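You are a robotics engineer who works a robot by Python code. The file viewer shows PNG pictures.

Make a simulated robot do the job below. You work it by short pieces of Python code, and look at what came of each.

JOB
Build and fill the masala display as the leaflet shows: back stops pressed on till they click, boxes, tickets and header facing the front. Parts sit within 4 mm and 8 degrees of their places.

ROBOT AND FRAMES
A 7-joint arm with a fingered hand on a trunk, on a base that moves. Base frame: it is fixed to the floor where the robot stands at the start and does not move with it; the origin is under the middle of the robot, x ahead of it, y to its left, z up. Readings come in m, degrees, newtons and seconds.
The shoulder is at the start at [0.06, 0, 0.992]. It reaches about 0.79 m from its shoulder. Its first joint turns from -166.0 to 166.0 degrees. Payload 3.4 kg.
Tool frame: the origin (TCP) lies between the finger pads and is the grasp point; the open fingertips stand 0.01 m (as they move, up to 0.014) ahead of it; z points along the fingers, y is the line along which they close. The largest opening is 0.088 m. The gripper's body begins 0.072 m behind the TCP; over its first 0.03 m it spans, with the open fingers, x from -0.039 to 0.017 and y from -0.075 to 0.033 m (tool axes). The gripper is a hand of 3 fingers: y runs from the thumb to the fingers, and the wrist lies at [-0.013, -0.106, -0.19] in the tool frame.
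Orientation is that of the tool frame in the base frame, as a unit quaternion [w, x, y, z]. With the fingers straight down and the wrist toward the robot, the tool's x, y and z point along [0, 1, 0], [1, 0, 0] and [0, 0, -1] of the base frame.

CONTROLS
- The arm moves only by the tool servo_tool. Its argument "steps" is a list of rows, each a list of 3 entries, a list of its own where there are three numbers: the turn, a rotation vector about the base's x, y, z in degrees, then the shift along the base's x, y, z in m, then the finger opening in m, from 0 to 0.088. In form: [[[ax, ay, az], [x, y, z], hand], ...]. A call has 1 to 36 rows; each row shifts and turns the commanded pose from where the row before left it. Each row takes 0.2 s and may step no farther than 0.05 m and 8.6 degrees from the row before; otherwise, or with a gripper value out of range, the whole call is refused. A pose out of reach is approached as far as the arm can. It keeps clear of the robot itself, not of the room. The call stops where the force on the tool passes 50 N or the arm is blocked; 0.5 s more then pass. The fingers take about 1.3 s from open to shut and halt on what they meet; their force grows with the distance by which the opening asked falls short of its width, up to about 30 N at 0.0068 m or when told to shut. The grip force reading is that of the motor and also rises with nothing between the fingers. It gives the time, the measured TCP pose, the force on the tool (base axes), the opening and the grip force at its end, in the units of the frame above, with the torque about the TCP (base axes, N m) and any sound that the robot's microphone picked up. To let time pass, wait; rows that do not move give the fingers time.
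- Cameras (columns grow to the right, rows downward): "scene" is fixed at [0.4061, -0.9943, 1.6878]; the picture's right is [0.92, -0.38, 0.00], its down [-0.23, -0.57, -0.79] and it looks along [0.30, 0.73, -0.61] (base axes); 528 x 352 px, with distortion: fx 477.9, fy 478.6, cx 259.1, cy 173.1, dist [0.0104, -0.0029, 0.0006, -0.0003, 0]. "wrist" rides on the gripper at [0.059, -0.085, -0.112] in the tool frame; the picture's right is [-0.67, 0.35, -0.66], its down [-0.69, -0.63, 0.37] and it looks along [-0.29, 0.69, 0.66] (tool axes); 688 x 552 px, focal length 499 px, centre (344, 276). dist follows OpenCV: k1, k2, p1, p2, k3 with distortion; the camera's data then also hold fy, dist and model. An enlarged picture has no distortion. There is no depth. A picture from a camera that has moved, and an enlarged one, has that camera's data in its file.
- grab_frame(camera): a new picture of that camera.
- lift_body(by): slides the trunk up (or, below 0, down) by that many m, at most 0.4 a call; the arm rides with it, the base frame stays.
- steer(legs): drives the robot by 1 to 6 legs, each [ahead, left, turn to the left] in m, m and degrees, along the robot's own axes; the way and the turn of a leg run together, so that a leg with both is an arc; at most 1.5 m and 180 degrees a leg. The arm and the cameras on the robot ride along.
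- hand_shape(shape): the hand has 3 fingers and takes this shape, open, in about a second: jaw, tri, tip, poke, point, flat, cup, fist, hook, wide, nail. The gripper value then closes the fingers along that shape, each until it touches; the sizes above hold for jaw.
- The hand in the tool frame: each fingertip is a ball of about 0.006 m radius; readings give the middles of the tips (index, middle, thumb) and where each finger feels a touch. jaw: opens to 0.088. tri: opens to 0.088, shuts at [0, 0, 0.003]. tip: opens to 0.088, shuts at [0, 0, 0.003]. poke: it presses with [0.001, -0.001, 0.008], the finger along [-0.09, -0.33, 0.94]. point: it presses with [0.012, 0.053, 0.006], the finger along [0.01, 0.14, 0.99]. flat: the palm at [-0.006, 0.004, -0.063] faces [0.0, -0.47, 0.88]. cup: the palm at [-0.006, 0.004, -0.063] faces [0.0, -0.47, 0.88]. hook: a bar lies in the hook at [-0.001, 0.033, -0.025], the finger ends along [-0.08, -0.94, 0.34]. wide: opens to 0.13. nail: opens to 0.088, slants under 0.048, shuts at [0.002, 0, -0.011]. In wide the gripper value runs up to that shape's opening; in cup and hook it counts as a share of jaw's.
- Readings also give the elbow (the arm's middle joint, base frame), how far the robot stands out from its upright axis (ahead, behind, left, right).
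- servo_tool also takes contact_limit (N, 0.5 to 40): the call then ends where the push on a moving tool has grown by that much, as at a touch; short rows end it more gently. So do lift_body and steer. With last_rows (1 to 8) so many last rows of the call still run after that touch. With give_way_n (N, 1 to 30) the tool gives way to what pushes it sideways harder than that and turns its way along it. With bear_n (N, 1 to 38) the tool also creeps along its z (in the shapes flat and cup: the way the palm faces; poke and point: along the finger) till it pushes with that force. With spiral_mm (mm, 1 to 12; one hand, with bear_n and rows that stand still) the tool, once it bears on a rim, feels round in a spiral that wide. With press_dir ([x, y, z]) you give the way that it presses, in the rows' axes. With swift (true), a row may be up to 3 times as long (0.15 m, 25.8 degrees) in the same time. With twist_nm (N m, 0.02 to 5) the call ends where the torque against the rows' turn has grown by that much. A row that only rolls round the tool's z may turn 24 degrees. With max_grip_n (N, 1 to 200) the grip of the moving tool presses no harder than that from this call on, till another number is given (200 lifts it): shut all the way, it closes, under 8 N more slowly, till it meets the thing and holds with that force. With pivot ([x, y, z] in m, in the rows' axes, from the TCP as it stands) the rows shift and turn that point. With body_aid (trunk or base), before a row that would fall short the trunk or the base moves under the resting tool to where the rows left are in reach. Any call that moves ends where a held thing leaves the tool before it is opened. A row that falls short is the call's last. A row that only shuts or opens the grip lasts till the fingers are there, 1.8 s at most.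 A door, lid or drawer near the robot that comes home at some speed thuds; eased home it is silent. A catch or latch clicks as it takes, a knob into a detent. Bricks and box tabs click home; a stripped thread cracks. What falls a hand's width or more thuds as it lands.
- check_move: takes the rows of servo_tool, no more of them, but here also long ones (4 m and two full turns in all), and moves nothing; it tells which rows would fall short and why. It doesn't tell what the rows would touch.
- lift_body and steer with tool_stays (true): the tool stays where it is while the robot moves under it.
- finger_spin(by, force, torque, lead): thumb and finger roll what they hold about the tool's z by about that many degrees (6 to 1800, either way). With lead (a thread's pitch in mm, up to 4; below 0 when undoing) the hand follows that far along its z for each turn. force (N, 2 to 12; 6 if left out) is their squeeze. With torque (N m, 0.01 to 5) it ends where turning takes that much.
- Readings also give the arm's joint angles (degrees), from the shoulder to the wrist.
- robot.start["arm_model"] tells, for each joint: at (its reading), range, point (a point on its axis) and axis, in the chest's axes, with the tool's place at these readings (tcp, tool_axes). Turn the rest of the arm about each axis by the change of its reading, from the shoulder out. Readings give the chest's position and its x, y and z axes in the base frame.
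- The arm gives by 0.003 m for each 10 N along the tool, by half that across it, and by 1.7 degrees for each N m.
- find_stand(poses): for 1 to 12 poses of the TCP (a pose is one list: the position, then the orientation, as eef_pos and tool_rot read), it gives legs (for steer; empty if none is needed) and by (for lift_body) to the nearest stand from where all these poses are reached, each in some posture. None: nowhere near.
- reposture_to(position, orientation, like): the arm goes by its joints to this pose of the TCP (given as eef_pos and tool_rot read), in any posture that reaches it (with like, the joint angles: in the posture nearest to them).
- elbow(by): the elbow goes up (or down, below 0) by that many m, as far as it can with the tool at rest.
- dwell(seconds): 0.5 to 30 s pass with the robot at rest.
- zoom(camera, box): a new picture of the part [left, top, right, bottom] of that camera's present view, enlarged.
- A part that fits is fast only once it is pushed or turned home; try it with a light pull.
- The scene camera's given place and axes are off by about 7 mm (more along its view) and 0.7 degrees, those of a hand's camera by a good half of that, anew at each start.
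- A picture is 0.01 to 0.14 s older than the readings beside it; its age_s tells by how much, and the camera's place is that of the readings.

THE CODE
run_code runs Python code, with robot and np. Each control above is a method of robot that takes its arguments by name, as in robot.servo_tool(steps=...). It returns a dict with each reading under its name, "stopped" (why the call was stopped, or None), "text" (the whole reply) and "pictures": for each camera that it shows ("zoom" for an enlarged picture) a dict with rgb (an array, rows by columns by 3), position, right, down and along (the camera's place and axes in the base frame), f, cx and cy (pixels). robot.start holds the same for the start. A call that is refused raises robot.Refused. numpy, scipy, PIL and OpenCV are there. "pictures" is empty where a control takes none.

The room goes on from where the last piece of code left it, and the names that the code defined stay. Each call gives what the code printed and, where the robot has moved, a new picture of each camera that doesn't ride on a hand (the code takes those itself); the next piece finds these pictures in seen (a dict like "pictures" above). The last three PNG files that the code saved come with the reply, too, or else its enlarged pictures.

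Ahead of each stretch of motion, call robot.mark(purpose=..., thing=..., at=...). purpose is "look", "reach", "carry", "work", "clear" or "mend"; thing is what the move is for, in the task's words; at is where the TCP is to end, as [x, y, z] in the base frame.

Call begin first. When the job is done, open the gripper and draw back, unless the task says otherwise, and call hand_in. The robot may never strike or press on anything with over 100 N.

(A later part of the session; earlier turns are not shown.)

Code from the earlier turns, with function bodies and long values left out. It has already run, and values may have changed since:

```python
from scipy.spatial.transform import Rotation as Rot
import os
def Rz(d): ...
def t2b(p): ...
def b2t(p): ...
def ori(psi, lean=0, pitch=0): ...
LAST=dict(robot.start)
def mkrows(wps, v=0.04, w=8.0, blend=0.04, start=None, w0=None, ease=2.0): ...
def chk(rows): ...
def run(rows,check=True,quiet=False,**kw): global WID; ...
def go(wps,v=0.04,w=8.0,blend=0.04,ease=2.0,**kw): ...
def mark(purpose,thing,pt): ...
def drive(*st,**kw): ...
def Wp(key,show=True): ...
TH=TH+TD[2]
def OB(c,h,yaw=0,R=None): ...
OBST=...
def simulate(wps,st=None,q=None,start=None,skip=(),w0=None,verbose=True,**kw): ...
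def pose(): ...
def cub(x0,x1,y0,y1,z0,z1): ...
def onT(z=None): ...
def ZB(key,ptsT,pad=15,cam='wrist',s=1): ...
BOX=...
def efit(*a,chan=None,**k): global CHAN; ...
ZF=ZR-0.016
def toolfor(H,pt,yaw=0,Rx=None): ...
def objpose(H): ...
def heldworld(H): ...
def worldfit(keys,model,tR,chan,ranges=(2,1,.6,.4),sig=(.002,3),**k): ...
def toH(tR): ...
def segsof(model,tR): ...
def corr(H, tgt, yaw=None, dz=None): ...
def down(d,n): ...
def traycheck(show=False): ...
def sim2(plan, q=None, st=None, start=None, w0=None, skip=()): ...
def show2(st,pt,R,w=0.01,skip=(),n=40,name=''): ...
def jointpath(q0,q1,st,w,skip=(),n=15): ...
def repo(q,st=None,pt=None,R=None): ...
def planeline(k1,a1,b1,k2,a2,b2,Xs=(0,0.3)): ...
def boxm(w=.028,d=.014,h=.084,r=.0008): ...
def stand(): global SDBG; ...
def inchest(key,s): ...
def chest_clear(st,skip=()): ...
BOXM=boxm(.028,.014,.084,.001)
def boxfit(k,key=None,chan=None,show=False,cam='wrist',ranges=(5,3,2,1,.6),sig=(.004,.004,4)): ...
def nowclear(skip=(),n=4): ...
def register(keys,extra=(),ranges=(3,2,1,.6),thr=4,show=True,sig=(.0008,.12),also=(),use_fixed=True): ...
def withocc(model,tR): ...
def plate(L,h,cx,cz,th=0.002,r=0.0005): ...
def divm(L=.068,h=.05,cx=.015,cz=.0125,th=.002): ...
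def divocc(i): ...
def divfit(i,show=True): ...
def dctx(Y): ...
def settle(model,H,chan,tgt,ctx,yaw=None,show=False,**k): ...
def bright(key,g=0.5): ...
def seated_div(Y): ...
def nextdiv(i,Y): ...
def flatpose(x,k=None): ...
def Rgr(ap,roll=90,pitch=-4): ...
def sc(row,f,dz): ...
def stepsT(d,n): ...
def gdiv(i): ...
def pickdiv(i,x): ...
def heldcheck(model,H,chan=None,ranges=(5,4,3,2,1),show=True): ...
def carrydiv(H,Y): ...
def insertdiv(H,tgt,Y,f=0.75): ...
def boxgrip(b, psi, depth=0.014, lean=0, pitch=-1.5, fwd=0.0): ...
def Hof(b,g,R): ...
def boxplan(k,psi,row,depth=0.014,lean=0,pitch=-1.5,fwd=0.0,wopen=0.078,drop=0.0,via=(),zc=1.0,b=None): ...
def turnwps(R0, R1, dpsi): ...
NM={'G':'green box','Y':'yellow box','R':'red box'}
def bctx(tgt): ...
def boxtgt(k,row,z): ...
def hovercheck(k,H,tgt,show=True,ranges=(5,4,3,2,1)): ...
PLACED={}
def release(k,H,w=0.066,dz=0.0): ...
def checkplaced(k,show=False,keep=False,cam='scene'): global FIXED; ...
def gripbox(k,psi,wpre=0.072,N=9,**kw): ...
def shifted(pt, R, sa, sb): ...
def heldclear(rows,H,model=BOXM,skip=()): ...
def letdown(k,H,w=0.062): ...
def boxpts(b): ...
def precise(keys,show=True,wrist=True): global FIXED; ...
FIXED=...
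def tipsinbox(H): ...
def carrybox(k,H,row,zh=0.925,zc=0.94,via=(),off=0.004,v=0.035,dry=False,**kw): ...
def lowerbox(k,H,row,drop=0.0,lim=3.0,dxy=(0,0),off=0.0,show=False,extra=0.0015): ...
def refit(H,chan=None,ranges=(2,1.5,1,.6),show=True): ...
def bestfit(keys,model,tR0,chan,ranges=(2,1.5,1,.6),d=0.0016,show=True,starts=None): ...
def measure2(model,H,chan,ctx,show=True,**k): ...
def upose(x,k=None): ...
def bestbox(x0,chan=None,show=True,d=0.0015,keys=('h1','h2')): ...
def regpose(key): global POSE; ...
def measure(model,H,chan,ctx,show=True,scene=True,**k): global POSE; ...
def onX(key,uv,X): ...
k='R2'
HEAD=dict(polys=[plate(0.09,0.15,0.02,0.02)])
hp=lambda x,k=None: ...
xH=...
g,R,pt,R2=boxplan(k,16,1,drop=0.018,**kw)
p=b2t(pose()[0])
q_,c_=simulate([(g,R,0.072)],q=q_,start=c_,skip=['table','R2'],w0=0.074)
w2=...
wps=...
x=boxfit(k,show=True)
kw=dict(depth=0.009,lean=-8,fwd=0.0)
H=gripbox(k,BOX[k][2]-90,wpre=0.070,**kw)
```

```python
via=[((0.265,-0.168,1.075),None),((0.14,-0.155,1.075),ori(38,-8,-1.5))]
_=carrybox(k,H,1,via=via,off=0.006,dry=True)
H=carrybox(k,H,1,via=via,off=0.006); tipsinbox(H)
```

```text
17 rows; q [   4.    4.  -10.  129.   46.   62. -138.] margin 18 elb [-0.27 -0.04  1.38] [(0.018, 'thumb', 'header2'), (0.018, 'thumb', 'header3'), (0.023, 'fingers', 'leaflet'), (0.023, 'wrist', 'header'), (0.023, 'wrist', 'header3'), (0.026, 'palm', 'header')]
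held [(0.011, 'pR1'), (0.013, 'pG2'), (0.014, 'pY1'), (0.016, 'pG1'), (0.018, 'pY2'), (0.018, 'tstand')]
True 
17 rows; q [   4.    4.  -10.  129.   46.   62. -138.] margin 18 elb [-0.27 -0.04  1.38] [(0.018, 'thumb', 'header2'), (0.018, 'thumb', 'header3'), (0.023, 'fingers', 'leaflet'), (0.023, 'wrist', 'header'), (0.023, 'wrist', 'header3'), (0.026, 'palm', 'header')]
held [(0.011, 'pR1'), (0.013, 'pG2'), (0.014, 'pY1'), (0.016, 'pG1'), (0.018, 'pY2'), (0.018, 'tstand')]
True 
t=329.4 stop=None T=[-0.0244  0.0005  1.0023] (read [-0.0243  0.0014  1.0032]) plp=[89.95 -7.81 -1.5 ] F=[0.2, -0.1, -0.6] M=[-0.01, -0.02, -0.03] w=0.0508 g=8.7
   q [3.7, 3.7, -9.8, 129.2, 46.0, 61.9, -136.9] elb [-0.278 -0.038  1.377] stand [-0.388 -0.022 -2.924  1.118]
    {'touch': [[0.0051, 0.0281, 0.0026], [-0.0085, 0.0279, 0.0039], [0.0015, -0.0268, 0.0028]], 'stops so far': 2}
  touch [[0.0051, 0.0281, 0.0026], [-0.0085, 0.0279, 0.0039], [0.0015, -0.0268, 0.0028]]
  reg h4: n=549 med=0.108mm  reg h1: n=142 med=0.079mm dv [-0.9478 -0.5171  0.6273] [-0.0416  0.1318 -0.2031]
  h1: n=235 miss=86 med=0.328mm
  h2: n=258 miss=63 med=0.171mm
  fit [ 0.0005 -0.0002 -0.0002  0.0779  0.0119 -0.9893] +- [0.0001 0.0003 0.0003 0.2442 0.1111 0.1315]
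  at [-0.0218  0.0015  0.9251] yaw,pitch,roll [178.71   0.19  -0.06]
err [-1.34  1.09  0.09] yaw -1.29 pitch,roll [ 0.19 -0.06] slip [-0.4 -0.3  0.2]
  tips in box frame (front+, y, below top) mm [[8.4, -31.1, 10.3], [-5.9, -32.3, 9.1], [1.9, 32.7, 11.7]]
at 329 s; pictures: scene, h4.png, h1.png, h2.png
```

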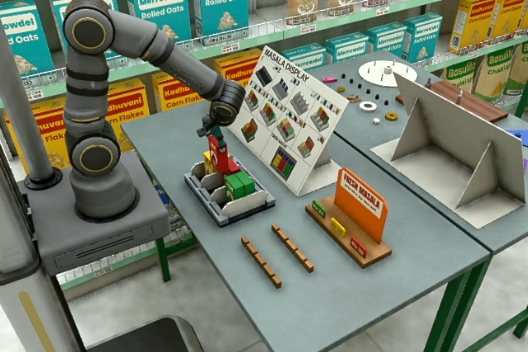

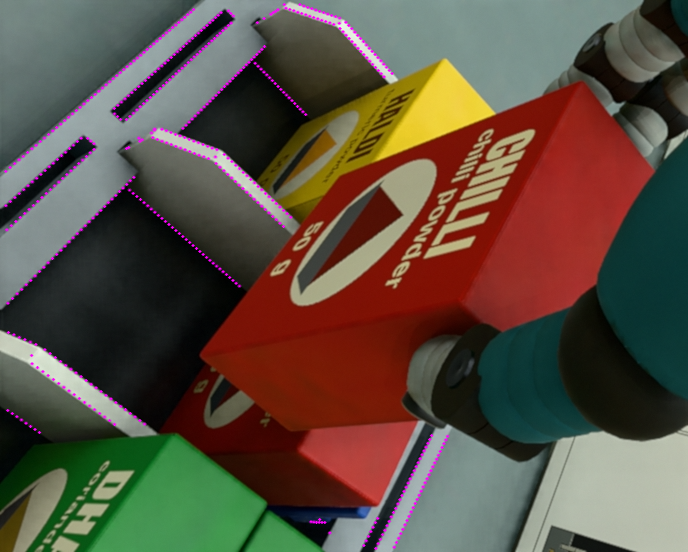

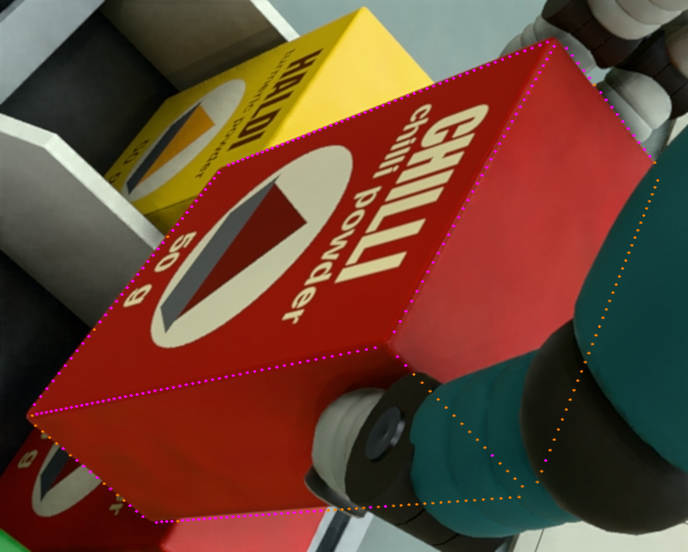

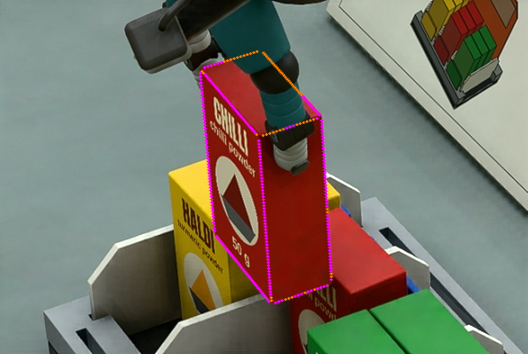

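```python
H=lowerbox(k,H,1,drop=0.021,dxy=(-0.005,0.001),show=True)
def tipsT():
    t,R=pose(); print('  tips T',[b2t(t+R@np.array(a)).round(4).tolist() for a in LAST['fingertips']])
tipsT()
```

```text
t=333.0 stop=None T=[-0.021   0.0019  0.932 ] (read [-0.0209  0.0025  0.9306]) plp=[91.04 -7.82 -1.42] F=[-0.1, 0.6, -0.9] M=[0.02, -0.05, -0.01] w=0.0508 g=8.7
   q [5.1, 16.8, -8.2, 129.8, 53.9, 54.5, -150.4] elb [-0.221 -0.046  1.358] stand [-0.388 -0.021 -2.924  1.118]
    {'touch': [[0.0052, 0.0276, 0.0031], [-0.0096, 0.0278, 0.0034], [0.0015, -0.0264, 0.0025]], 'stops so far': 2}
  reg h4: n=476 med=0.165mm  reg h1: n=114 med=0.184mm dv [-1.9095  1.1538  1.8279] [ 0.0042  0.0926 -0.03  ]
  h1: n=187 miss=73 med=0.104mm
  h2: n=162 miss=70 med=0.159mm
  fit [-0.0004 -0.0015  0.0001 -1.0676  0.1996  0.3461] +- [0.0001 0.0004 0.0003 0.2982 0.1013 0.1374]
  at [-0.0183  0.0011  0.8529] yaw,pitch,roll [-179.92   -0.31    0.98]
err [ 1.17 -0.41  0.77] yaw 0.08 pitch,roll [-0.31  0.98] slip [ 0.6 -1.4 -0.2]
  tips in box frame (front+, y, below top) mm [[8.0, -31.3, 9.9], [-7.0, -31.2, 7.6], [1.9, 32.5, 12.4]]
  tips T [[-0.026, 0.0336, 0.9265], [-0.0109, 0.0335, 0.9287], [-0.0198, -0.0303, 0.925]]
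at 333 s; pictures: scene, h4.png, h2.png
```

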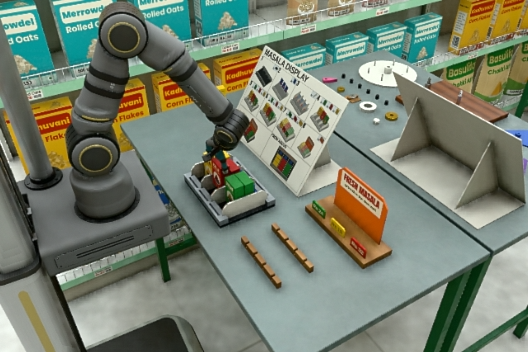

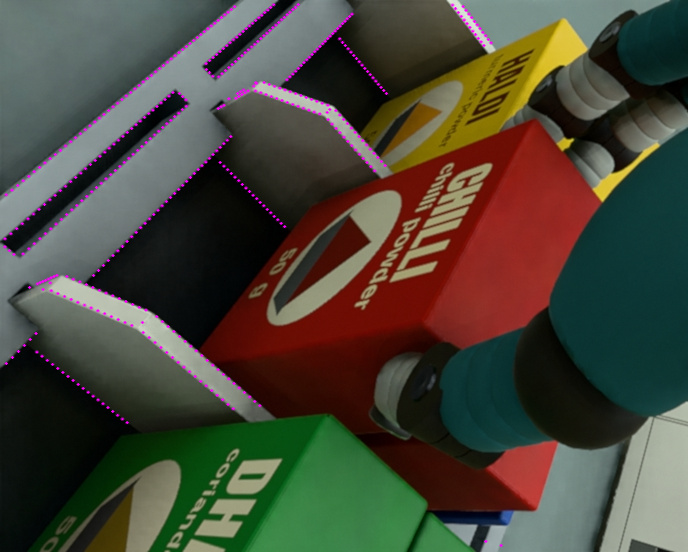

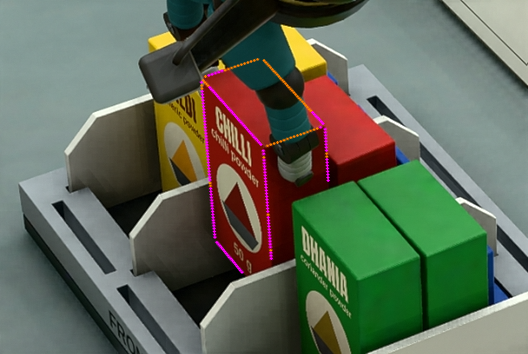

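```python
mark('work','red box',b2t(pose()[0])+[0.005,-0.001,-0.002])
t,R=pose(); o,e=objpose(H)
pt,R2=toolfor(H,np.array([-0.0122,-0.0002,o[2]-0.002]),Rx=upose([0,0,180,0,0.9,0.2])[1])
rw=np.degrees(Rot.from_matrix(R2@R.T).as_rotvec()); d=t2b(pt)-t; print(rw,d)
run([[(rw/3).tolist(),(d/3).tolist(),0]]*3,check=False,contact_limit=5)
H=hovercheck(k,H,boxtgt(k,1,ZF+0.02),ranges=(2,1.5,1)); os.remove('h4.png'); os.remove('h1.png'); tipsT()
FIXED.append((dict(BOXM,ref=False,name='held'),*heldworld(H))); checkplaced('R1',True); FIXED=[f for f in FIXED if f[0].get('name')!='held']
```

```text
[ 0.96   -1.0798 -0.0807] [ 0.0048 -0.0016 -0.002 ]
t=334.0 stop=None T=[-0.0161 -0.0022  0.9286] (read [-0.0161 -0.0009  0.9286]) plp=[91.03 -8.61 -1.96] F=[-0.1, 0.6, -0.1] M=[0.0, 0.03, 0.0] w=0.0508 g=9.3
   q [6.0, 17.9, -8.2, 129.2, 54.9, 54.8, -152.4] elb [-0.214 -0.047  1.354] stand [-0.388 -0.022 -2.924  1.119]
    {'touch': [[0.0051, 0.0282, 0.0032], [-0.0089, 0.0281, 0.003], [0.0004, -0.0272, 0.0032]], 'stops so far': 2}
  reg h4: n=453 med=0.161mm  reg h1: n=97 med=0.155mm dv [-1.0355  0.0529  1.6359] [ 0.0046  0.0076 -0.0227]
  h1: n=171 miss=71 med=0.108mm
  h2: n=152 miss=70 med=0.140mm
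  fit [-0.0014 -0.0002  0.0003  0.2499  0.7359  0.2111] +- [0.0001 0.0004 0.0003 0.2923 0.1152 0.1313]
  at [-0.0144 -0.0016  0.8507] yaw,pitch,roll [-179.72   -0.29    0.12]
err [ 0.08 -2.02 -0.38] yaw 0.28 pitch,roll [-0.29  0.12] slip [ 1.4  0.  -0.5]
  tips T [[-0.0215, 0.0304, 0.9242], [-0.0072, 0.0312, 0.926], [-0.0153, -0.0335, 0.9222]]
  pR1: n=59 miss=6 med=0.063mm
  fit [  0.0147   0.0044 180.3492] +- [0.0001 0.0003 0.4389]
at 334 s; pictures: scene, h2.png, pR1.png
```

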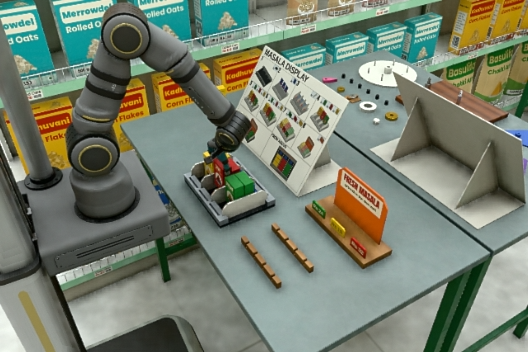

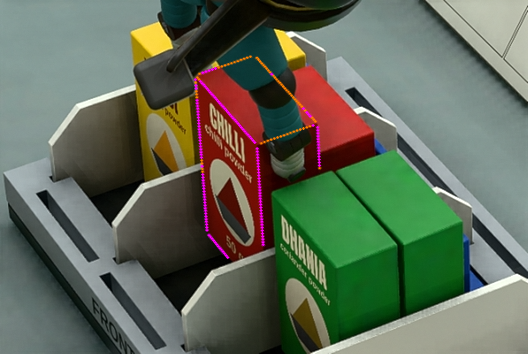

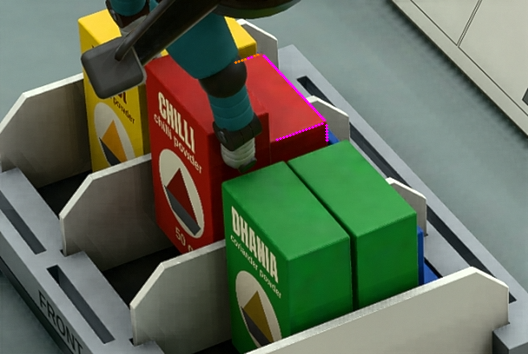

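```python
rw=Rz(TH)@np.array([0,-0.6,0]); 
run([[rw.tolist(),(Rz(TH)@np.array([0.0014,0,0.0])).tolist(),0],[[0,0,0],[0,0,0],0],[[0,0,0],(Rz(TH)@np.array([-0.0005,0.0012,0.0])).tolist(),0]],check=False,contact_limit=5)
H=hovercheck(k,H,boxtgt(k,1,ZF+0.02),ranges=(2,1.5,1)); os.remove('h4.png'); os.remove('h1.png'); tipsT(); print(LAST['fingertips'])
FIXED.append((dict(BOXM,ref=False,name='held'),*heldworld(H))); checkplaced('R1'); FIXED=[f for f in FIXED if f[0].get('name')!='held']
```

```text
t=335.0 stop=None T=[-0.0149 -0.0015  0.9275] (read [-0.0152 -0.0003  0.9277]) plp=[91.12 -9.34 -2.14] F=[0.8, 0.0, -0.8] M=[0.0, 0.01, 0.0] w=0.0507 g=8.9
   q [6.2, 18.0, -7.9, 129.4, 55.7, 54.3, -153.5] elb [-0.214 -0.047  1.354] stand [-0.388 -0.022 -2.924  1.119]
    {'touch': [[0.0041, 0.0281, 0.0029], [-0.0092, 0.0286, 0.0031], [0.0, -0.0271, 0.0029]], 'stops so far': 2}
  reg h4: n=450 med=0.167mm  reg h1: n=96 med=0.173mm dv [-0.9176 -0.2698  1.8047] [-0.0419 -0.0101 -0.0096]
  h1: n=167 miss=76 med=0.117mm
  h2: n=155 miss=67 med=0.127mm
  fit [-0.0007 -0.0005 -0.0003 -0.447   0.6999 -0.0574] +- [0.0001 0.0004 0.0003 0.2488 0.1264 0.133 ]
  at [-0.0129 -0.0007  0.8495] yaw,pitch,roll [-179.75   -0.32    0.28]
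err [ 1.53 -1.18 -1.59] yaw 0.25 pitch,roll [-0.32  0.28] slip [ 0.8 -0.4  0.1]
  tips T [[-0.0195, 0.0315, 0.9226], [-0.006, 0.0321, 0.9252], [-0.0128, -0.0318, 0.9219]]
[[0.0048, 0.0318, 0.0037], [-0.009, 0.0323, 0.0034], [-0.0009, -0.0316, 0.003]]
  pR1: n=59 miss=6 med=0.066mm
  fit [  0.0161   0.0045 180.2441] +- [0.0001 0.0002 0.4395]
at 335 s; pictures: scene, h2.png
```

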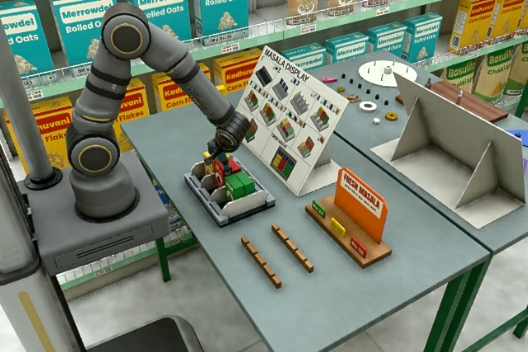

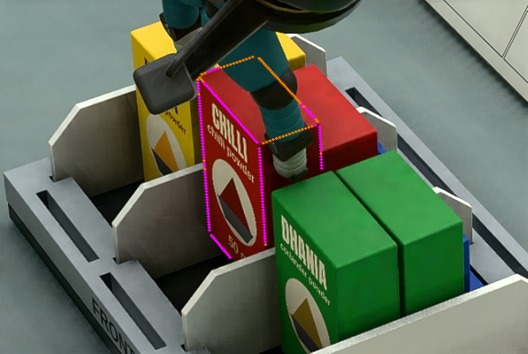

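```python
letdown(k,H)
checkplaced('R2'); 
def precise(keys,show=False):
    global FIXED
    Wp('m0',False)
    for k in keys:
        ZB('m'+k,boxpts(PLACED[k]),pad=25); ZB('s'+k,boxpts(PLACED[k]),pad=8,cam='scene')
    register(['m0'],also=['m'+k for k in keys],show=False,sig=(.0008,.05)); 
    for k in keys:
        b=PLACED[k]; t,R=t2b([b[0],b[1],ZF]),Rz(TH+b[2]); FIXED=[f for f in FIXED if f[0].get('name')!=k]
        M_=withocc(BOXM,(t,R)); print(k)
        x=efit(['m'+k,'s'+k],M_,onT(ZF+0.0008),np.r_[b[0]-0.0005,b[1]-0.0008,b[2]],(.002,.002,2),ranges=(1.5,1,.6),chan=None,show=show)
        PLACED[k]=np.array(x); OBST['p'+k]=OB([x[0],x[1],ZF+.042],[.014,.028,.042],x[2]); FIXED.append((dict(BOXM,ref=False,name=k),t2b([x[0],x[1],ZF+0.0008]),Rz(TH+x[2])))
        os.remove('s'+k+'.png')
        if not show: os.remove('m'+k+'.png')
precise(['R2'],True)
ZB('now',np.array([[-0.09,-0.12,0.82],[0.09,0.12,0.92],[-0.09,0.12,0.82],[0.09,-0.12,0.92]]),3,cam='scene',s=2)
```

```text
t=336.5 stop=None T=[-0.0135 -0.0011  0.9677] (read [-0.0134 -0.0007  0.9683]) plp=[91.01 -9.41 -1.96] F=[-0.1, 0.1, 0.4] M=[0.06, -0.01, 0.01] w=0.0661 g=0.1
   q [5.5, 10.9, -8.6, 128.7, 50.7, 58.6, -145.6] elb [-0.248 -0.041  1.37 ] stand [-0.387 -0.022 -2.924  1.119]
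    {'stops so far': 2}
  pR2: n=142 miss=7 med=0.107mm
  fit [ -0.015    0.0017 180.5161] +- [0.0001 0.0002 0.1936]
  reg m0: n=524 med=0.214mm dv [-0.8373 -0.0024 -0.4713] [ 0.1489  0.1998 -0.022 ]
R2
  mR2: n=216 miss=13 med=0.102mm
  sR2: n=177 miss=10 med=0.148mm
  fit [ -0.0156   0.0004 180.5125] +- [0.     0.0001 0.0989]
at 336 s; pictures: scene, mR2.png, now.png
```

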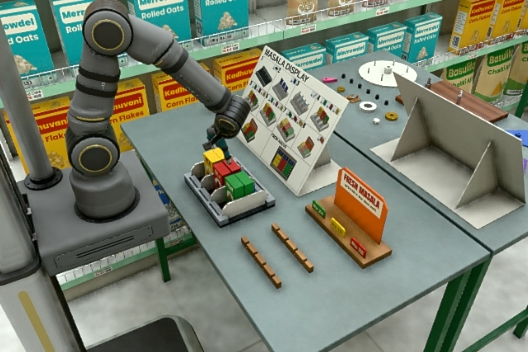

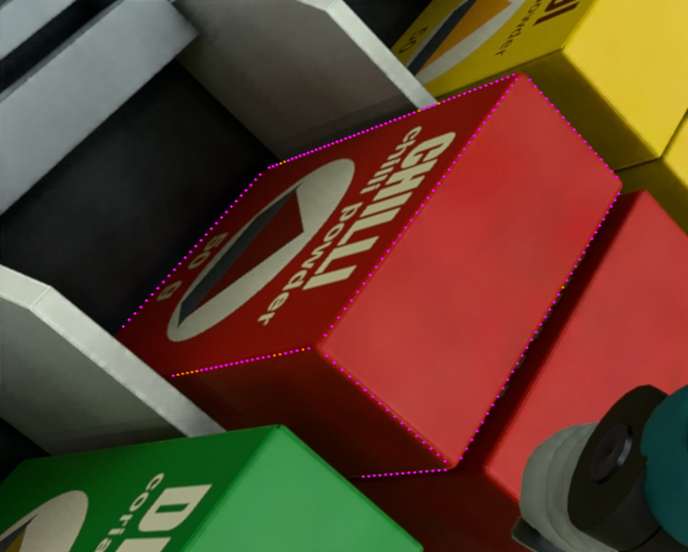

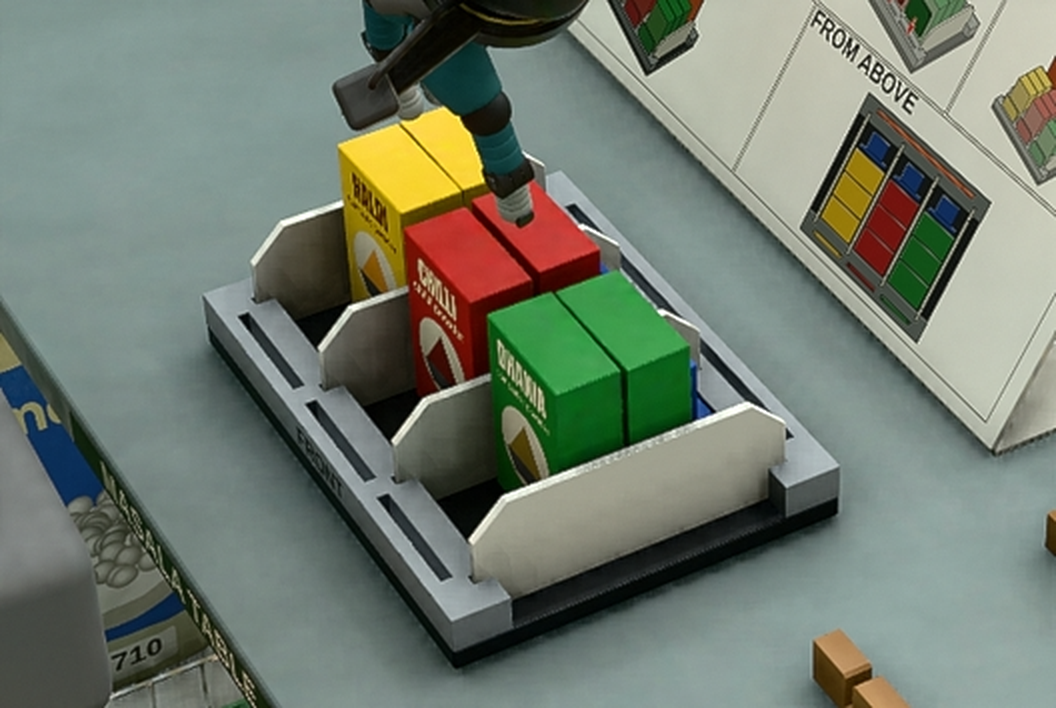

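```python
ROWX=[0.0148,-0.0144,-0.0435]
qn=np.array(LAST['joint angles']); cur=pose(); p=b2t(cur[0])
def trial(SD,specs,verbose=True):
    plan=[('arm',[(np.array([0.0,0.05,1.02]),ori(50,0,-1.5),0.074)]),('base',SD)]; last=None; gone=[]
    for k_,psi,kw in specs:
        g,R,pt,R2=boxplan(k_,psi,2,**kw); gone=gone+[k_]
        pre=[] if last is None else [(np.r_[last[:2],0.98],None,0.064)]
        mid=(np.array([0.1,0.36,1.02]),R,0.074)
        plan+=[('arm',pre+[mid,(g+[0,0,0.09],R,0.074),(g,R,0.072)],gone+['pR2','pY1','pG2','div0.099','div0.033','div-0.033','div-0.099']),
               ('arm',[(np.r_[g[:2],1.0],R,0.054),(mid[0],R,0.054),(np.r_[pt[:2],1.02],R2,0.054),(pt,R2,0.054)],gone+['pR2','pY1','pG2','div0.099','div0.033','div-0.033','div-0.099'])]
        last=pt
    return sim2(plan,w0=0.066,skip=['table','tray'])
for SD in [(-0.31,0.12,0),(-0.33,0.17,0)]:
    print('====',SD)
    trial(SD,[('Y3',-8,dict(depth=0.013,lean=0)),('G3',7,dict(depth=0.015,lean=0,pitch=-8)),('R3',16,dict(depth=0.007,lean=-15,drop=0.014))])
```

```text
==== (-0.31, 0.12, 0)
8 rows; q [ -2.  -6.  -3. 136.  54.  38. -94.] margin 11 elb [-0.32 -0.03  1.38] [(0.042, 'thumb', 'pG2'), (0.043, 'thumb', 'pR2'), (0.044, 'fingers', 'pY1'), (0.045, 'thumb', 'pG1'), (0.046, 'fingers', 'pR2'), (0.047, 'fingers', 'pR1')]
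drive -> [0.073 0.211 1.02 ] (0.092, 'fingers', 'rib1') chest (0.062, 'div0.033') base 0.095
15 rows; q [102. -58. 134.  87.   9.  25.  56.] margin 8 elb [-0.17  0.34  1.24] [(0.041, 'cam', 'shelf'), (0.079, 'fingers', 'G3'), (0.084, 'fingers', 'R3'), (0.09, 'fingers', 'rib1'), (0.093, 'fingers', 'leaflet'), (0.093, 'wrist', 'shelf')]
  IK fails at [0.0375 0.234  1.02  ] [34.01  0.   -1.5 ] [-40. -21. -26. 147.  15.  17. -34.]
23 rows; q [-40. -21. -26. 147.  15.  17. -34.] margin 1 elb [-0.29  0.07  1.37] [(0.041, 'cam', 'shelf'), (0.082, 'fingers', 'G3'), (0.087, 'fingers', 'R3'), (0.093, 'wrist', 'shelf'), (0.102, 'fingers', 'leaflet'), (0.104, 'fore', 'shelf')]
  IK fails at [0.0333 0.2254 1.018 ] [34.01  0.   -1.5 ] [-43. -22. -31. 147.  11.  18. -33.]
23 rows; q [-43. -22. -31. 147.  11.  18. -33.] margin 999 elb [-0.29  0.06  1.37] []
  IK fails at [0.0416 0.2308 1.0175] [33.3  -0.04 -1.67] [-45. -21. -31. 147.   9.  16. -30.]
31 rows; q [-45. -21. -31. 147.   9.  16. -30.] margin 999 elb [-0.28  0.06  1.37] []
  IK fails at [0.0388 0.2214 1.0163] [33.3  -0.04 -1.67] [-47. -22. -36. 147.   6.  17. -29.]
28 rows; q [-47. -22. -36. 147.   6.  17. -29.] margin 999 elb [-0.28  0.05  1.37] []
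  IK fails at [0.0476 0.2257 1.0158] [32.8  -0.48 -1.6 ] [-48. -21. -35. 147.   5.  14. -27.]
31 rows; q [-48. -21. -35. 147.   5.  14. -27.] margin 999 elb [-0.28  0.06  1.37] []
==== (-0.33, 0.17, 0)
8 rows; q [ -2.  -6.  -3. 136.  54.  38. -94.] margin 11 elb [-0.32 -0.03  1.38] [(0.042, 'thumb', 'pG2'), (0.043, 'thumb', 'pR2'), (0.044, 'fingers', 'pY1'), (0.045, 'thumb', 'pG1'), (0.046, 'fingers', 'pR2'), (0.047, 'fingers', 'pR1')]
drive -> [0.053 0.261 1.02 ] (0.093, 'thumb', 'pR2') chest (0.082, 'div0.099') base 0.045
15 rows; q [111. -52. 140.  93.  -3.  19.  59.] margin 7 elb [-0.17  0.37  1.26] [(0.041, 'cam', 'shelf'), (0.079, 'fingers', 'G3'), (0.084, 'fingers', 'R3'), (0.093, 'fingers', 'leaflet'), (0.093, 'wrist', 'shelf'), (0.104, 'fore', 'shelf')]
23 rows; q [ -85.  -40. -123.  127.   -4.   55. -125.] margin 1 elb [-0.26 -0.01  1.31] [(0.03, 'fingers', 'pY2'), (0.039, 'thumb', 'pR1'), (0.041, 'cam', 'shelf'), (0.041, 'thumb', 'pY2'), (0.049, 'palm', 'pY2'), (0.057, 'palm', 'pR1')]
  IK fails at [0.0393 0.2376 1.0033] [41.66 -1.2  -5.34] [-49. -19. -52. 147.  47.  19. -89.]
23 rows; q [-49. -19. -52. 147.  47.  19. -89.] margin 1 elb [-0.29  0.1   1.37] [(0.031, 'fingers', 'pY2'), (0.04, 'thumb', 'pR1'), (0.041, 'thumb', 'pY2'), (0.057, 'palm', 'pY2'), (0.062, 'fingers', 'stopL'), (0.065, 'palm', 'pR1')]
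31 rows; q [ -97.  -49. -147.   95.    2.   79. -142.] margin 0 elb [-0.22 -0.04  1.27] [(0.031, 'fingers', 'pG1'), (0.031, 'fingers', 'pR1'), (0.034, 'fingers', 'leaflet'), (0.041, 'thumb', 'pG1'), (0.042, 'palm', 'leaflet'), (0.047, 'palm', 'pG1')]
23 rows; q [-54.  82. -71.  62.  78.  36. -28.] margin 0 elb [-0.09  0.36  1.14] [(0.02, 'wrist', 'leaflet'), (0.03, 'palm', 'leaflet'), (0.031, 'fingers', 'pG1'), (0.032, 'fingers', 'pR1'), (0.037, 'thumb', 'leaflet'), (0.042, 'thumb', 'pG1')]
26 rows; q [-67.  83. -86. 139.  59.  51.  24.] margin 6 elb [-0.14  0.39  1.15] [(0.02, 'wrist', 'leaflet'), (0.03, 'fingers', 'pG1'), (0.03, 'palm', 'leaflet'), (0.032, 'fingers', 'pR1'), (0.037, 'thumb', 'pR1'), (0.038, 'thumb', 'pY2')]
at 336 s; pictures: none, as the robot has not moved
```

```python
SKP=['pR2','pY1','pG2','div0.099','div0.033','div-0.033','div-0.099']
z_=stand()[3]
SE=(-0.405,0.11,0); SD=(-0.295,0.16,0); SF=(-0.42,0.0,0); SG=(-0.31,0.16,0); SH=(-0.42,-0.04,0)
kY=dict(depth=0.013,lean=0,pitch=-5); kG=dict(depth=0.013,lean=0,pitch=-4,fwd=0.001); kR=dict(depth=0.007,lean=-14,pitch=-0.5,drop=0.014)
gY,RY,pY,RY2=boxplan('Y3',-8,2,**kY); gG,RG,pG,RG2=boxplan('G3',7,2,**kG); gR,RR,pR,RR2=boxplan('R3',16,2,**kR)
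up=lambda a,z:np.r_[a[:2],z]
a1,R1_=shifted(up(gY,1.0)+[-0.02,-0.02,0],RY,stand(),SE)
a2,R2_=shifted(up(gG,1.02)+[-0.02,0,0],RG,(*SE,z_),SD)
a3,R3_=shifted(up(pG,1.02),RG2,(*SD,z_),SF)
a4,R4_=shifted(np.array([0.17,0.37,1.02]),RR,(*SF,z_),SG)
a5,R5_=shifted(up(pR,1.02),RR2,(*SG,z_),SH)
print(a1,a2,a3,a4,a5)
plan=[('arm',[(np.array([0.03,0.1,1.01]),ori(55,-4,-3),0.074),(a1,R1_,0.076)],SKP),('base',SE),('arm',[(gY+[0,0,0.04],RY,0.076),(gY,RY,0.072)],['Y3']),
 ('arm',[(up(gY,1.0),RY,0.054),(np.array([0.03,0.25,1.02]),ori(40,0,-5),0.054),(up(pY,1.02),RY2,0.054),(pY,RY2,0.054)],['Y3']+SKP),
 ('arm',[(up(pY,0.97),RY2,0.064),(np.array([0.06,0.27,1.02]),ori(40,0,-5),0.074),(a2,R2_,0.076)],['Y3']+SKP),('base',SD),('arm',[(gG+[0,0,0.04],RG,0.076),(gG,RG,0.072)],['G3','Y3']),
 ('arm',[(up(gG,1.01),RG,0.054),(np.array([0.16,0.38,1.02]),ori(20,0,-4),0.054),(a3,R3_,0.054)],['G3','Y3']+SKP),('base',SF),('arm',[(pG,RG2,0.054)],SKP),
 ('arm',[(up(pG,0.97),RG2,0.064),(a4,R4_,0.076)],SKP),('base',SG),('arm',[(up(gR,1.0)+[0,0.01,0],RR,0.076),(gR,RR,0.072)],['G3','Y3','R3']),
 ('arm',[(up(gR,0.95)+[0,0.01,0],RR,0.054),(np.array([0.17,0.38,1.0]),RR,0.054),(np.array([0.1,0.28,1.02]),ori(-40,-14,0),0.054),(a5,R5_,0.054)],['G3','Y3','R3']),('base',SH),('arm',[(pR,RR2,0.054)],SKP)]
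_=sim2(plan,w0=0.066,skip=['table','tray'])
```

```text
[0.1991 0.2628 1.    ] [0.2182 0.3801 1.02  ] [0.0785 0.0943 1.02  ] [0.06 0.21 1.02] [0.069  0.2005 1.02  ]
15 rows; q [-72.  60. -59.  71.  25.  39.  38.] margin 15 elb [-0.22  0.18  1.24] [(0.002, 'fingers', 'leaflet'), (0.013, 'fingers', 'rib1'), (0.044, 'thumb', 'pG1'), (0.045, 'thumb', 'pR1'), (0.047, 'fingers', 'pY2'), (0.048, 'fingers', 'pR1')]
drive -> [0.166 0.424 1.   ] (0.002, 'fingers', 'leaflet') chest (0.133, 'div0.099') base 0.117
5 rows; q [-66.  76. -55.  59.  28.  35.  45.] margin 42 elb [-0.21  0.33  1.16] [(0.04, 'cam', 'shelf'), (0.081, 'fingers', 'G3'), (0.086, 'fingers', 'R3'), (0.091, 'wrist', 'shelf'), (0.102, 'fingers', 'leaflet'), (0.103, 'fore', 'shelf')]
20 rows; q [  13.   30.  -16.  118.   49.   67. -153.] margin 16 elb [-0.19  0.06  1.33] [(0.03, 'fingers', 'pY2'), (0.039, 'thumb', 'pR1'), (0.04, 'cam', 'shelf'), (0.041, 'thumb', 'pY2'), (0.049, 'palm', 'pY2'), (0.055, 'palm', 'pR1')]
15 rows; q [-52.  51. -41.  67.  25.  33.  10.] margin 20 elb [-0.19  0.27  1.26] [(0.031, 'fingers', 'pY2'), (0.04, 'thumb', 'pR1'), (0.042, 'thumb', 'pY2'), (0.053, 'fingers', 'leaflet'), (0.057, 'palm', 'pY2'), (0.062, 'fingers', 'stopL')]
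drive -> [0.328 0.43  1.02 ] (0.06, 'fingers', 'leaflet') chest (0.047, 'div0.099') base 0.055
6 rows; q [-46.  67. -35.  61.  29.  22.  11.] margin 51 elb [-0.05  0.33  1.2 ] [(0.046, 'thumb', 'R3'), (0.049, 'fingers', 'R3'), (0.049, 'palm', 'R3'), (0.058, 'wrist', 'leaflet'), (0.074, 'wrist', 'R3'), (0.075, 'palm', 'leaflet')]
19 rows; q [ -10.   21.  -45.  111.   47.   87. -143.] margin 16 elb [-0.11  0.16  1.35] [(0.046, 'thumb', 'R3'), (0.048, 'fingers', 'R3'), (0.057, 'palm', 'R3'), (0.059, 'wrist', 'leaflet'), (0.067, 'fingers', 'rib1'), (0.072, 'palm', 'leaflet')]
drive -> [-0.047 -0.066  1.02 ] (0.092, 'thumb', 'pG1') chest (0.047, 'div0.099') base 0.055
5 rows; q [  -4.   39.  -38.  113.   58.   78. -158.] margin 14 elb [-0.17 -0.01  1.3 ] [(0.032, 'fingers', 'pG1'), (0.032, 'fingers', 'pR1'), (0.042, 'thumb', 'pG1'), (0.05, 'palm', 'pG1'), (0.061, 'palm', 'pR1'), (0.062, 'fingers', 'stopM')]
14 rows; q [-87.  27. -61. 111.   2.  22.  13.] margin 15 elb [-0.32  0.13  1.34] [(0.032, 'fingers', 'pG1'), (0.033, 'fingers', 'pR1'), (0.043, 'thumb', 'pG1'), (0.057, 'fingers', 'pY2'), (0.058, 'palm', 'pG1'), (0.063, 'fingers', 'stopM')]
drive -> [0.17 0.37 1.02] (0.064, 'fingers', 'leaflet') chest (0.062, 'div0.099') base 0.055
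9 rows; q [-43.  62. -33.  68.  18.  21.  -1.] margin 38 elb [-0.06  0.31  1.22] [(0.019, 'wrist', 'leaflet'), (0.032, 'palm', 'leaflet'), (0.048, 'thumb', 'leaflet'), (0.06, 'fore', 'leaflet'), (0.061, 'fingers', 'leaflet'), (0.095, 'cam', 'leaflet')]
21 rows; q [-86.  57. -86. 109.  19.  79.  75.] margin 33 elb [-0.2   0.38  1.26] [(0.021, 'wrist', 'leaflet'), (0.033, 'palm', 'leaflet'), (0.054, 'thumb', 'leaflet'), (0.064, 'fingers', 'leaflet'), (0.065, 'fore', 'leaflet'), (0.078, 'fingers', 'rib1')]
drive -> [-0.041  0.001  1.02 ] (0.093, 'fingers', 'pG2') chest (0.062, 'div0.099') base 0.055
5 rows; q [-81.  64. -74. 112.  27.  68.  79.] margin 35 elb [-0.29  0.19  1.22] [(0.03, 'fingers', 'pG1'), (0.032, 'fingers', 'pR1'), (0.037, 'thumb', 'pR1'), (0.038, 'thumb', 'pY2'), (0.063, 'fingers', 'stopM'), (0.063, 'fingers', 'stopR')]
at 336 s; pictures: none, as the robot has not moved
```

```python
k='Y3'; kY=dict(depth=0.013,lean=0,pitch=-4); g,R=boxgrip(BOX[k],BOX[k][2]-90,**kY)
wps=[(np.array([0.02,0.08,1.005]),ori(60,-5,-3),0.072),(np.array([0.11,0.22,1.0]),Rz(-3)@R,0.076)]
w2=[(g+[-0.01,-0.01,0.085],R,0.076),(g+[0,0,0.034],R,0.076)]
sim2([('arm',wps),('base',SE),('arm',w2)],skip=['table','tray'])
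mark('reach',NM['Y'],g); go(wps,blend=0.04)
drive(SE)
go(w2,blend=0.03); nowclear()
x=boxfit(k,show=True); print(x)
Wp('w')
```

```text
15 rows; q [-91.  43. -64. 103.  14.  27.  42.] margin 14 elb [-0.29  0.16  1.3 ] [(0.041, 'fingers', 'rib1'), (0.043, 'thumb', 'pG2'), (0.043, 'thumb', 'pR2'), (0.044, 'thumb', 'pG1'), (0.045, 'fingers', 'pY1'), (0.046, 'thumb', 'pR1')]
drive -> [0.08  0.377 1.   ] (0.041, 'fingers', 'rib1') chest (0.133, 'div0.099') base 0.117
7 rows; q [-64.  70. -51.  59.  20.  37.  46.] margin 47 elb [-0.21  0.32  1.19] [(0.016, 'thumb', 'Y3'), (0.021, 'fingers', 'Y3'), (0.041, 'cam', 'shelf'), (0.073, 'palm', 'Y3'), (0.084, 'fingers', 'G3'), (0.09, 'fingers', 'R3')]
t=340.8 stop=None T=[0.109  0.2207 1.0002] (read [0.1101 0.2207 1.0013]) plp=[-10.78  -0.09  -4.09] F=[0.4, 0.3, -0.4] M=[-0.02, 0.04, 0.02] w=0.076 g=0.1
   q [-86.5, 36.7, -56.3, 102.9, -2.6, 26.5, 53.9] elb [-0.279  0.141  1.317] stand [-0.388 -0.021 -2.924  1.117]
    {'stops so far': 2}
t=342.4 stop=None T=[0.0783 0.3765 1.    ] (read [0.0803 0.3786 1.0015]) plp=[-8.07 -0.1  -4.04] F=[-0.3, -0.3, -0.1] M=[0.01, -0.01, -0.01] w=0.076 g=0.0
   q [-86.5, 36.7, -56.3, 102.9, -2.6, 26.5, 53.9] elb [-0.306  0.279  1.316] stand [-0.405  0.113 -0.144  1.118]
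    {'stops so far': 2}
t=345.0 stop=None T=[0.1866 0.444  0.9284] (read [0.1865 0.4455 0.9286]) plp=[-8.05 -0.06 -4.  ] F=[0.0, -0.3, 0.7] M=[-0.01, -0.02, 0.01] w=0.076 g=0.1
   q [-59.8, 65.4, -40.9, 58.8, 5.8, 36.3, 52.7] elb [-0.199  0.315  1.203] stand [-0.405  0.113 -0.144  1.118]
    {'stops so far': 2}
clear [(0.018, 'thumb', 'Y3'), (0.022, 'fingers', 'Y3'), (0.039, 'cam', 'shelf'), (0.075, 'palm', 'Y3')]
  bY3: n=265 miss=56 med=0.131mm
  fit [ 0.1871  0.4398 81.6822] +- [0.0001 0.0001 0.1339]
[ 0.1871  0.4398 81.6822]
at 345 s; pictures: scene, bY3.png, w.png
```

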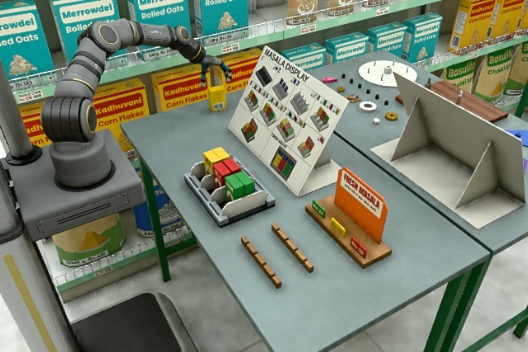

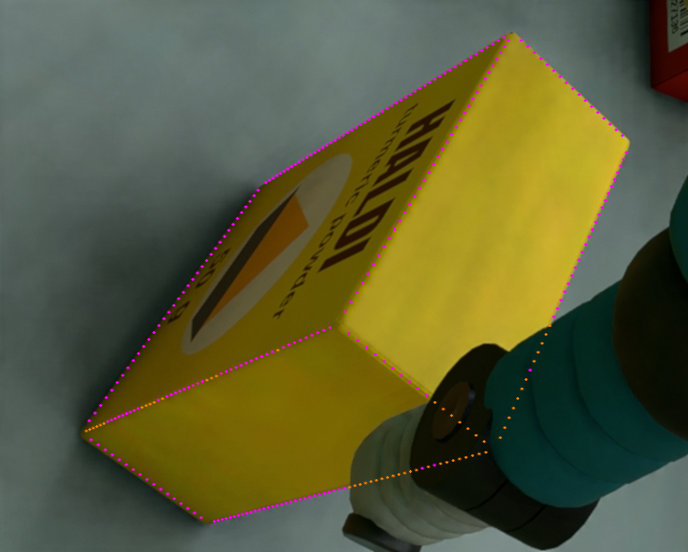

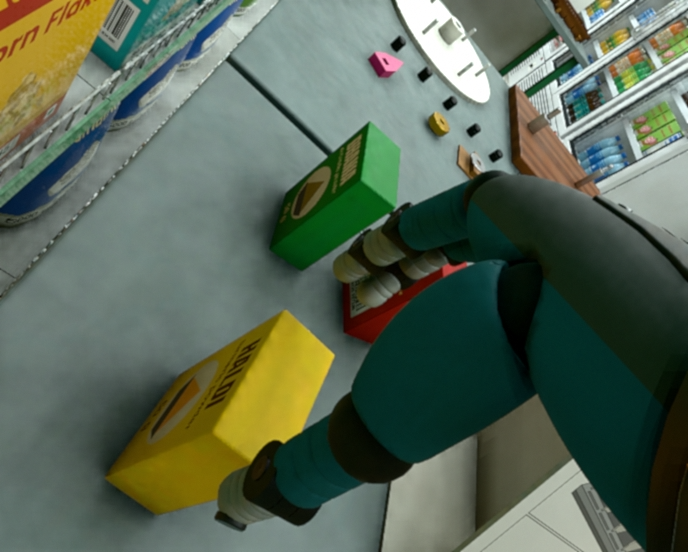

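```python
H=gripbox(k,BOX[k][2]-90,**kY); tipsinbox(H); os.remove('h1.png'); os.remove('h2.png')
assert all(t is not None for t in LAST['touch'])
H=carrybox(k,H,2,via=[((0.04,0.27),ori(38,0,-4))],off=0.003); tipsinbox(H)
```

```text
t=347.6 stop=None T=[0.1873 0.4434 0.8949] (read [0.1866 0.444  0.8951]) plp=[-8.06 -0.01 -4.1 ] F=[0.2, 0.7, -0.7] M=[-0.02, -0.01, 0.0] w=0.0519 g=8.9
   q [-59.2, 69.5, -40.5, 58.1, 6.1, 33.3, 54.5] elb [-0.196  0.318  1.182] stand [-0.405  0.113 -0.144  1.118]
    {'mean force': [-0.01, -0.15, 0.13], 'touch': [[0.0052, 0.0275, 0.0025], [-0.0091, 0.0273, 0.0032], [-0.0004, -0.0281, 0.0028]], 'stops so far': 2}
  tips [[0.0056, 0.0313, 0.0024], [-0.0092, 0.0323, 0.0029], [0.0, -0.0335, 0.0029]] touch [[0.0052, 0.0275, 0.0025], [-0.0091, 0.0273, 0.0032], [-0.0004, -0.0281, 0.0028]]
  h1: n=232 miss=89 med=0.121mm
  h2: n=282 miss=39 med=0.337mm
  fit [ 0.0003  0.0012 -0.0002  0.2813  0.2889 -0.1578] +- [0.0001 0.0001 0.0001 0.0911 0.1288 0.1703]
  at [0.1876 0.441  0.8198] yaw,pitch,roll [81.52 -0.28  0.29]
  slip mm (tool) [1.2 0.3 0.2] turn [0.3 0.3 0.2]
  H [-0.0024 -0.0047  0.0749]
  tips in box frame (front+, y, below top) mm [[8.6, -30.3, 9.0], [-6.2, -31.4, 9.3], [2.5, 34.2, 14.4]]
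18 rows; q [  45.   15.   18.  118.   33.   73. -135.] margin 17 elb [-0.27  0.05  1.36] [(0.041, 'cam', 'shelf'), (0.074, 'thumb', 'pR2'), (0.075, 'thumb', 'pY1'), (0.078, 'fingers', 'pY1'), (0.086, 'fingers', 'pY2'), (0.087, 'thumb', 'pR1')]
held [(0.011, 'pY1'), (0.014, 'pR2'), (0.029, 'pY2'), (0.036, 'pR1'), (0.044, 'div0.033'), (0.044, 'div0.099')]
True 
t=352.4 stop=None T=[-0.0488  0.0654  1.0024] (read [-0.047   0.0656  1.0012]) plp=[90.44  0.14 -4.12] F=[0.1, 0.8, -0.2] M=[0.03, -0.02, 0.02] w=0.0503 g=8.8
   q [32.4, 14.0, 4.8, 117.3, 35.8, 74.5, -135.9] elb [-0.263  0.061  1.36 ] stand [-0.405  0.113 -0.144  1.116]
    {'touch': [[0.0052, 0.0269, 0.0029], [-0.0091, 0.0261, 0.0037], [0.0, -0.0284, 0.0033]], 'stops so far': 2}
  touch [[0.0052, 0.0269, 0.0029], [-0.0091, 0.0261, 0.0037], [0.0, -0.0284, 0.0033]]
  reg h4: n=368 med=0.100mm  reg h1: n=117 med=0.141mm dv [ 0.4562  2.8521 -0.0356] [0.1401 0.067  0.3367]
  h1: n=220 miss=101 med=0.256mm
  h2: n=257 miss=64 med=0.158mm
  fit [-0.0027  0.002  -0.002   1.9682  1.7115  0.0955] +- [0.0001 0.0002 0.0003 0.3251 0.0885 0.1389]
  at [-0.0473  0.0675  0.9247] yaw,pitch,roll [-179.95   -2.08   -2.17]
err [-0.74  1.06 -0.26] yaw 0.05 pitch,roll [-2.08 -2.17] slip [2.4 2.3 2.2]
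  tips in box frame (front+, y, below top) mm [[7.5, -30.2, 10.2], [-7.0, -30.2, 9.7], [2.3, 32.1, 11.3]]
at 352 s; pictures: scene, h4.png, h1.png, h2.png
```

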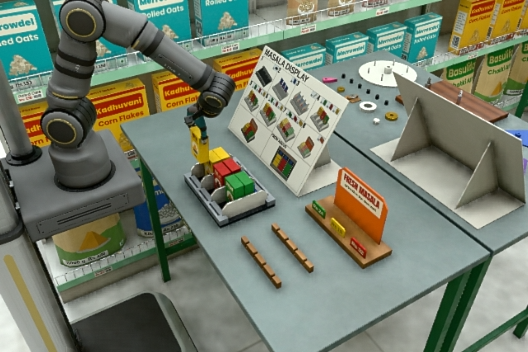

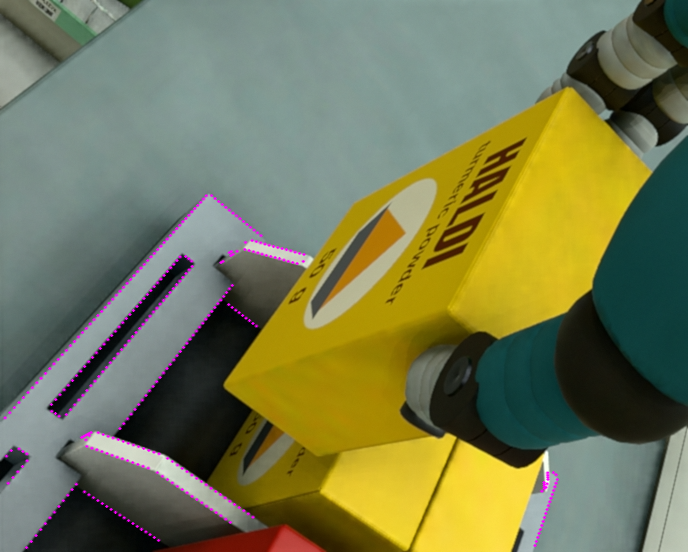

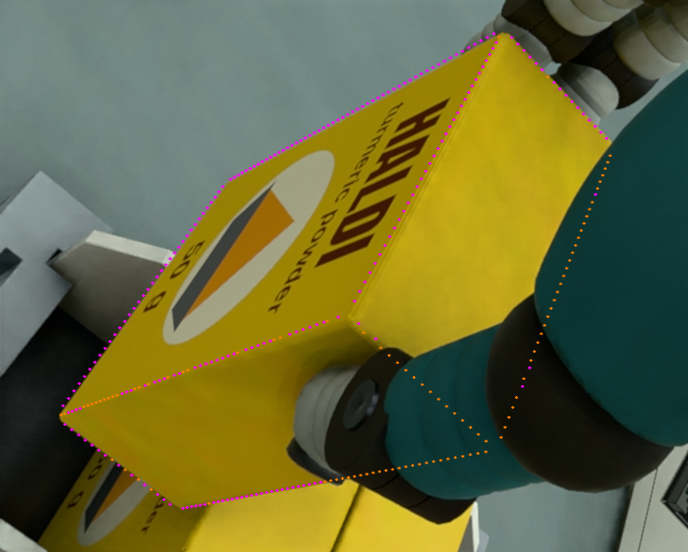

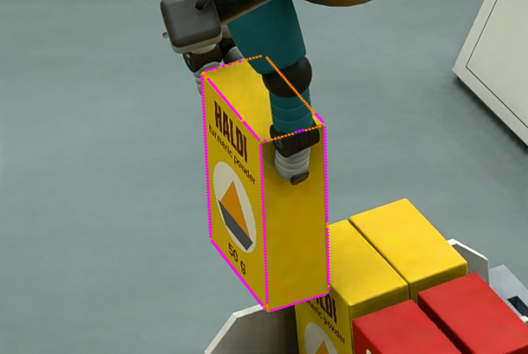

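```python
def cross(H,chan):
    a=worldfit(['h1'],BOXM,heldworld(H),chan,ranges=(3,2,1,.6),show=False)
    b=worldfit(['h2'],withocc(BOXM,heldworld(H)),heldworld(H),None,ranges=(2,1,.6),sig=(.001,2),show=False); return a,b
a,b=cross(H,'yellow'); tipsinbox(toH(a)); tipsT()
```

```text
h1: n=225 miss=96 med=0.066mm
  fit [ 0.0003  0.0004 -0.0001  0.0608  0.2842 -0.1395] +- [0.0001 0.0002 0.0002 0.1597 0.0708 0.1327]
  at [-0.047   0.0678  0.9246] yaw,pitch,roll [179.91  -2.35  -2.28]
  h2: n=258 miss=63 med=0.104mm
  fit [ 0.0004  0.0013 -0.0013 -0.4104 -0.2098 -0.1308] +- [0.0005 0.0021 0.0015 0.3446 0.1051 0.1291]
  at [-0.0468  0.0687  0.9235] yaw,pitch,roll [179.9   -1.93  -1.74]
  tips in box frame (front+, y, below top) mm [[8.3, -30.0, 10.2], [-6.2, -30.1, 9.6], [2.9, 32.3, 11.1]]
  tips T [[-0.0521, 0.0948, 0.9998], [-0.0376, 0.0949, 0.9998], [-0.047, 0.0326, 0.9963]]
at 352 s; pictures: none, as the robot has not moved
```

```python
H=lowerbox(k,H,2,drop=0.022,dxy=(-0.002,0),show=True); tipsT()
```

```text
t=355.9 stop=None T=[-0.0479  0.0675  0.929 ] (read [-0.0482  0.0668  0.9282]) plp=[90.48 -1.94 -2.12] F=[0.3, -0.7, -1.4] M=[-0.02, -0.01, -0.01] w=0.0503 g=9.4
   q [32.2, 22.5, 5.5, 121.6, 38.2, 61.1, -144.5] elb [-0.23   0.046  1.342] stand [-0.404  0.112 -0.144  1.116]
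    {'touch': [[0.005, 0.0264, 0.0027], [-0.0088, 0.0267, 0.0041], [0.0, -0.0282, 0.0034]], 'stops so far': 2}
  reg h4: n=373 med=0.122mm  reg h1: n=246 med=0.168mm dv [-2.1847  0.4084 -0.5245] [ 0.0412  0.3039 -0.0071]
  h1: n=196 miss=81 med=0.074mm
  h2: n=192 miss=69 med=0.132mm
  fit [ 0.0001  0.     -0.0005 -0.0803  0.6243  0.4443] +- [0.0001 0.0003 0.0003 0.2525 0.0758 0.1152]
  at [-0.0457  0.0673  0.8506] yaw,pitch,roll [-179.56   -0.19   -0.21]
err [-0.16  0.81 -2.45] yaw 0.44 pitch,roll [-0.19 -0.21] slip [-0.  -0.   0.5]
  tips in box frame (front+, y, below top) mm [[8.1, -30.2, 9.8], [-6.4, -30.2, 9.1], [3.4, 32.1, 10.8]]
  tips T [[-0.0538, 0.0971, 0.925], [-0.0393, 0.0972, 0.9256], [-0.0486, 0.0349, 0.9238]]
at 356 s; pictures: scene, h4.png, h2.png
```

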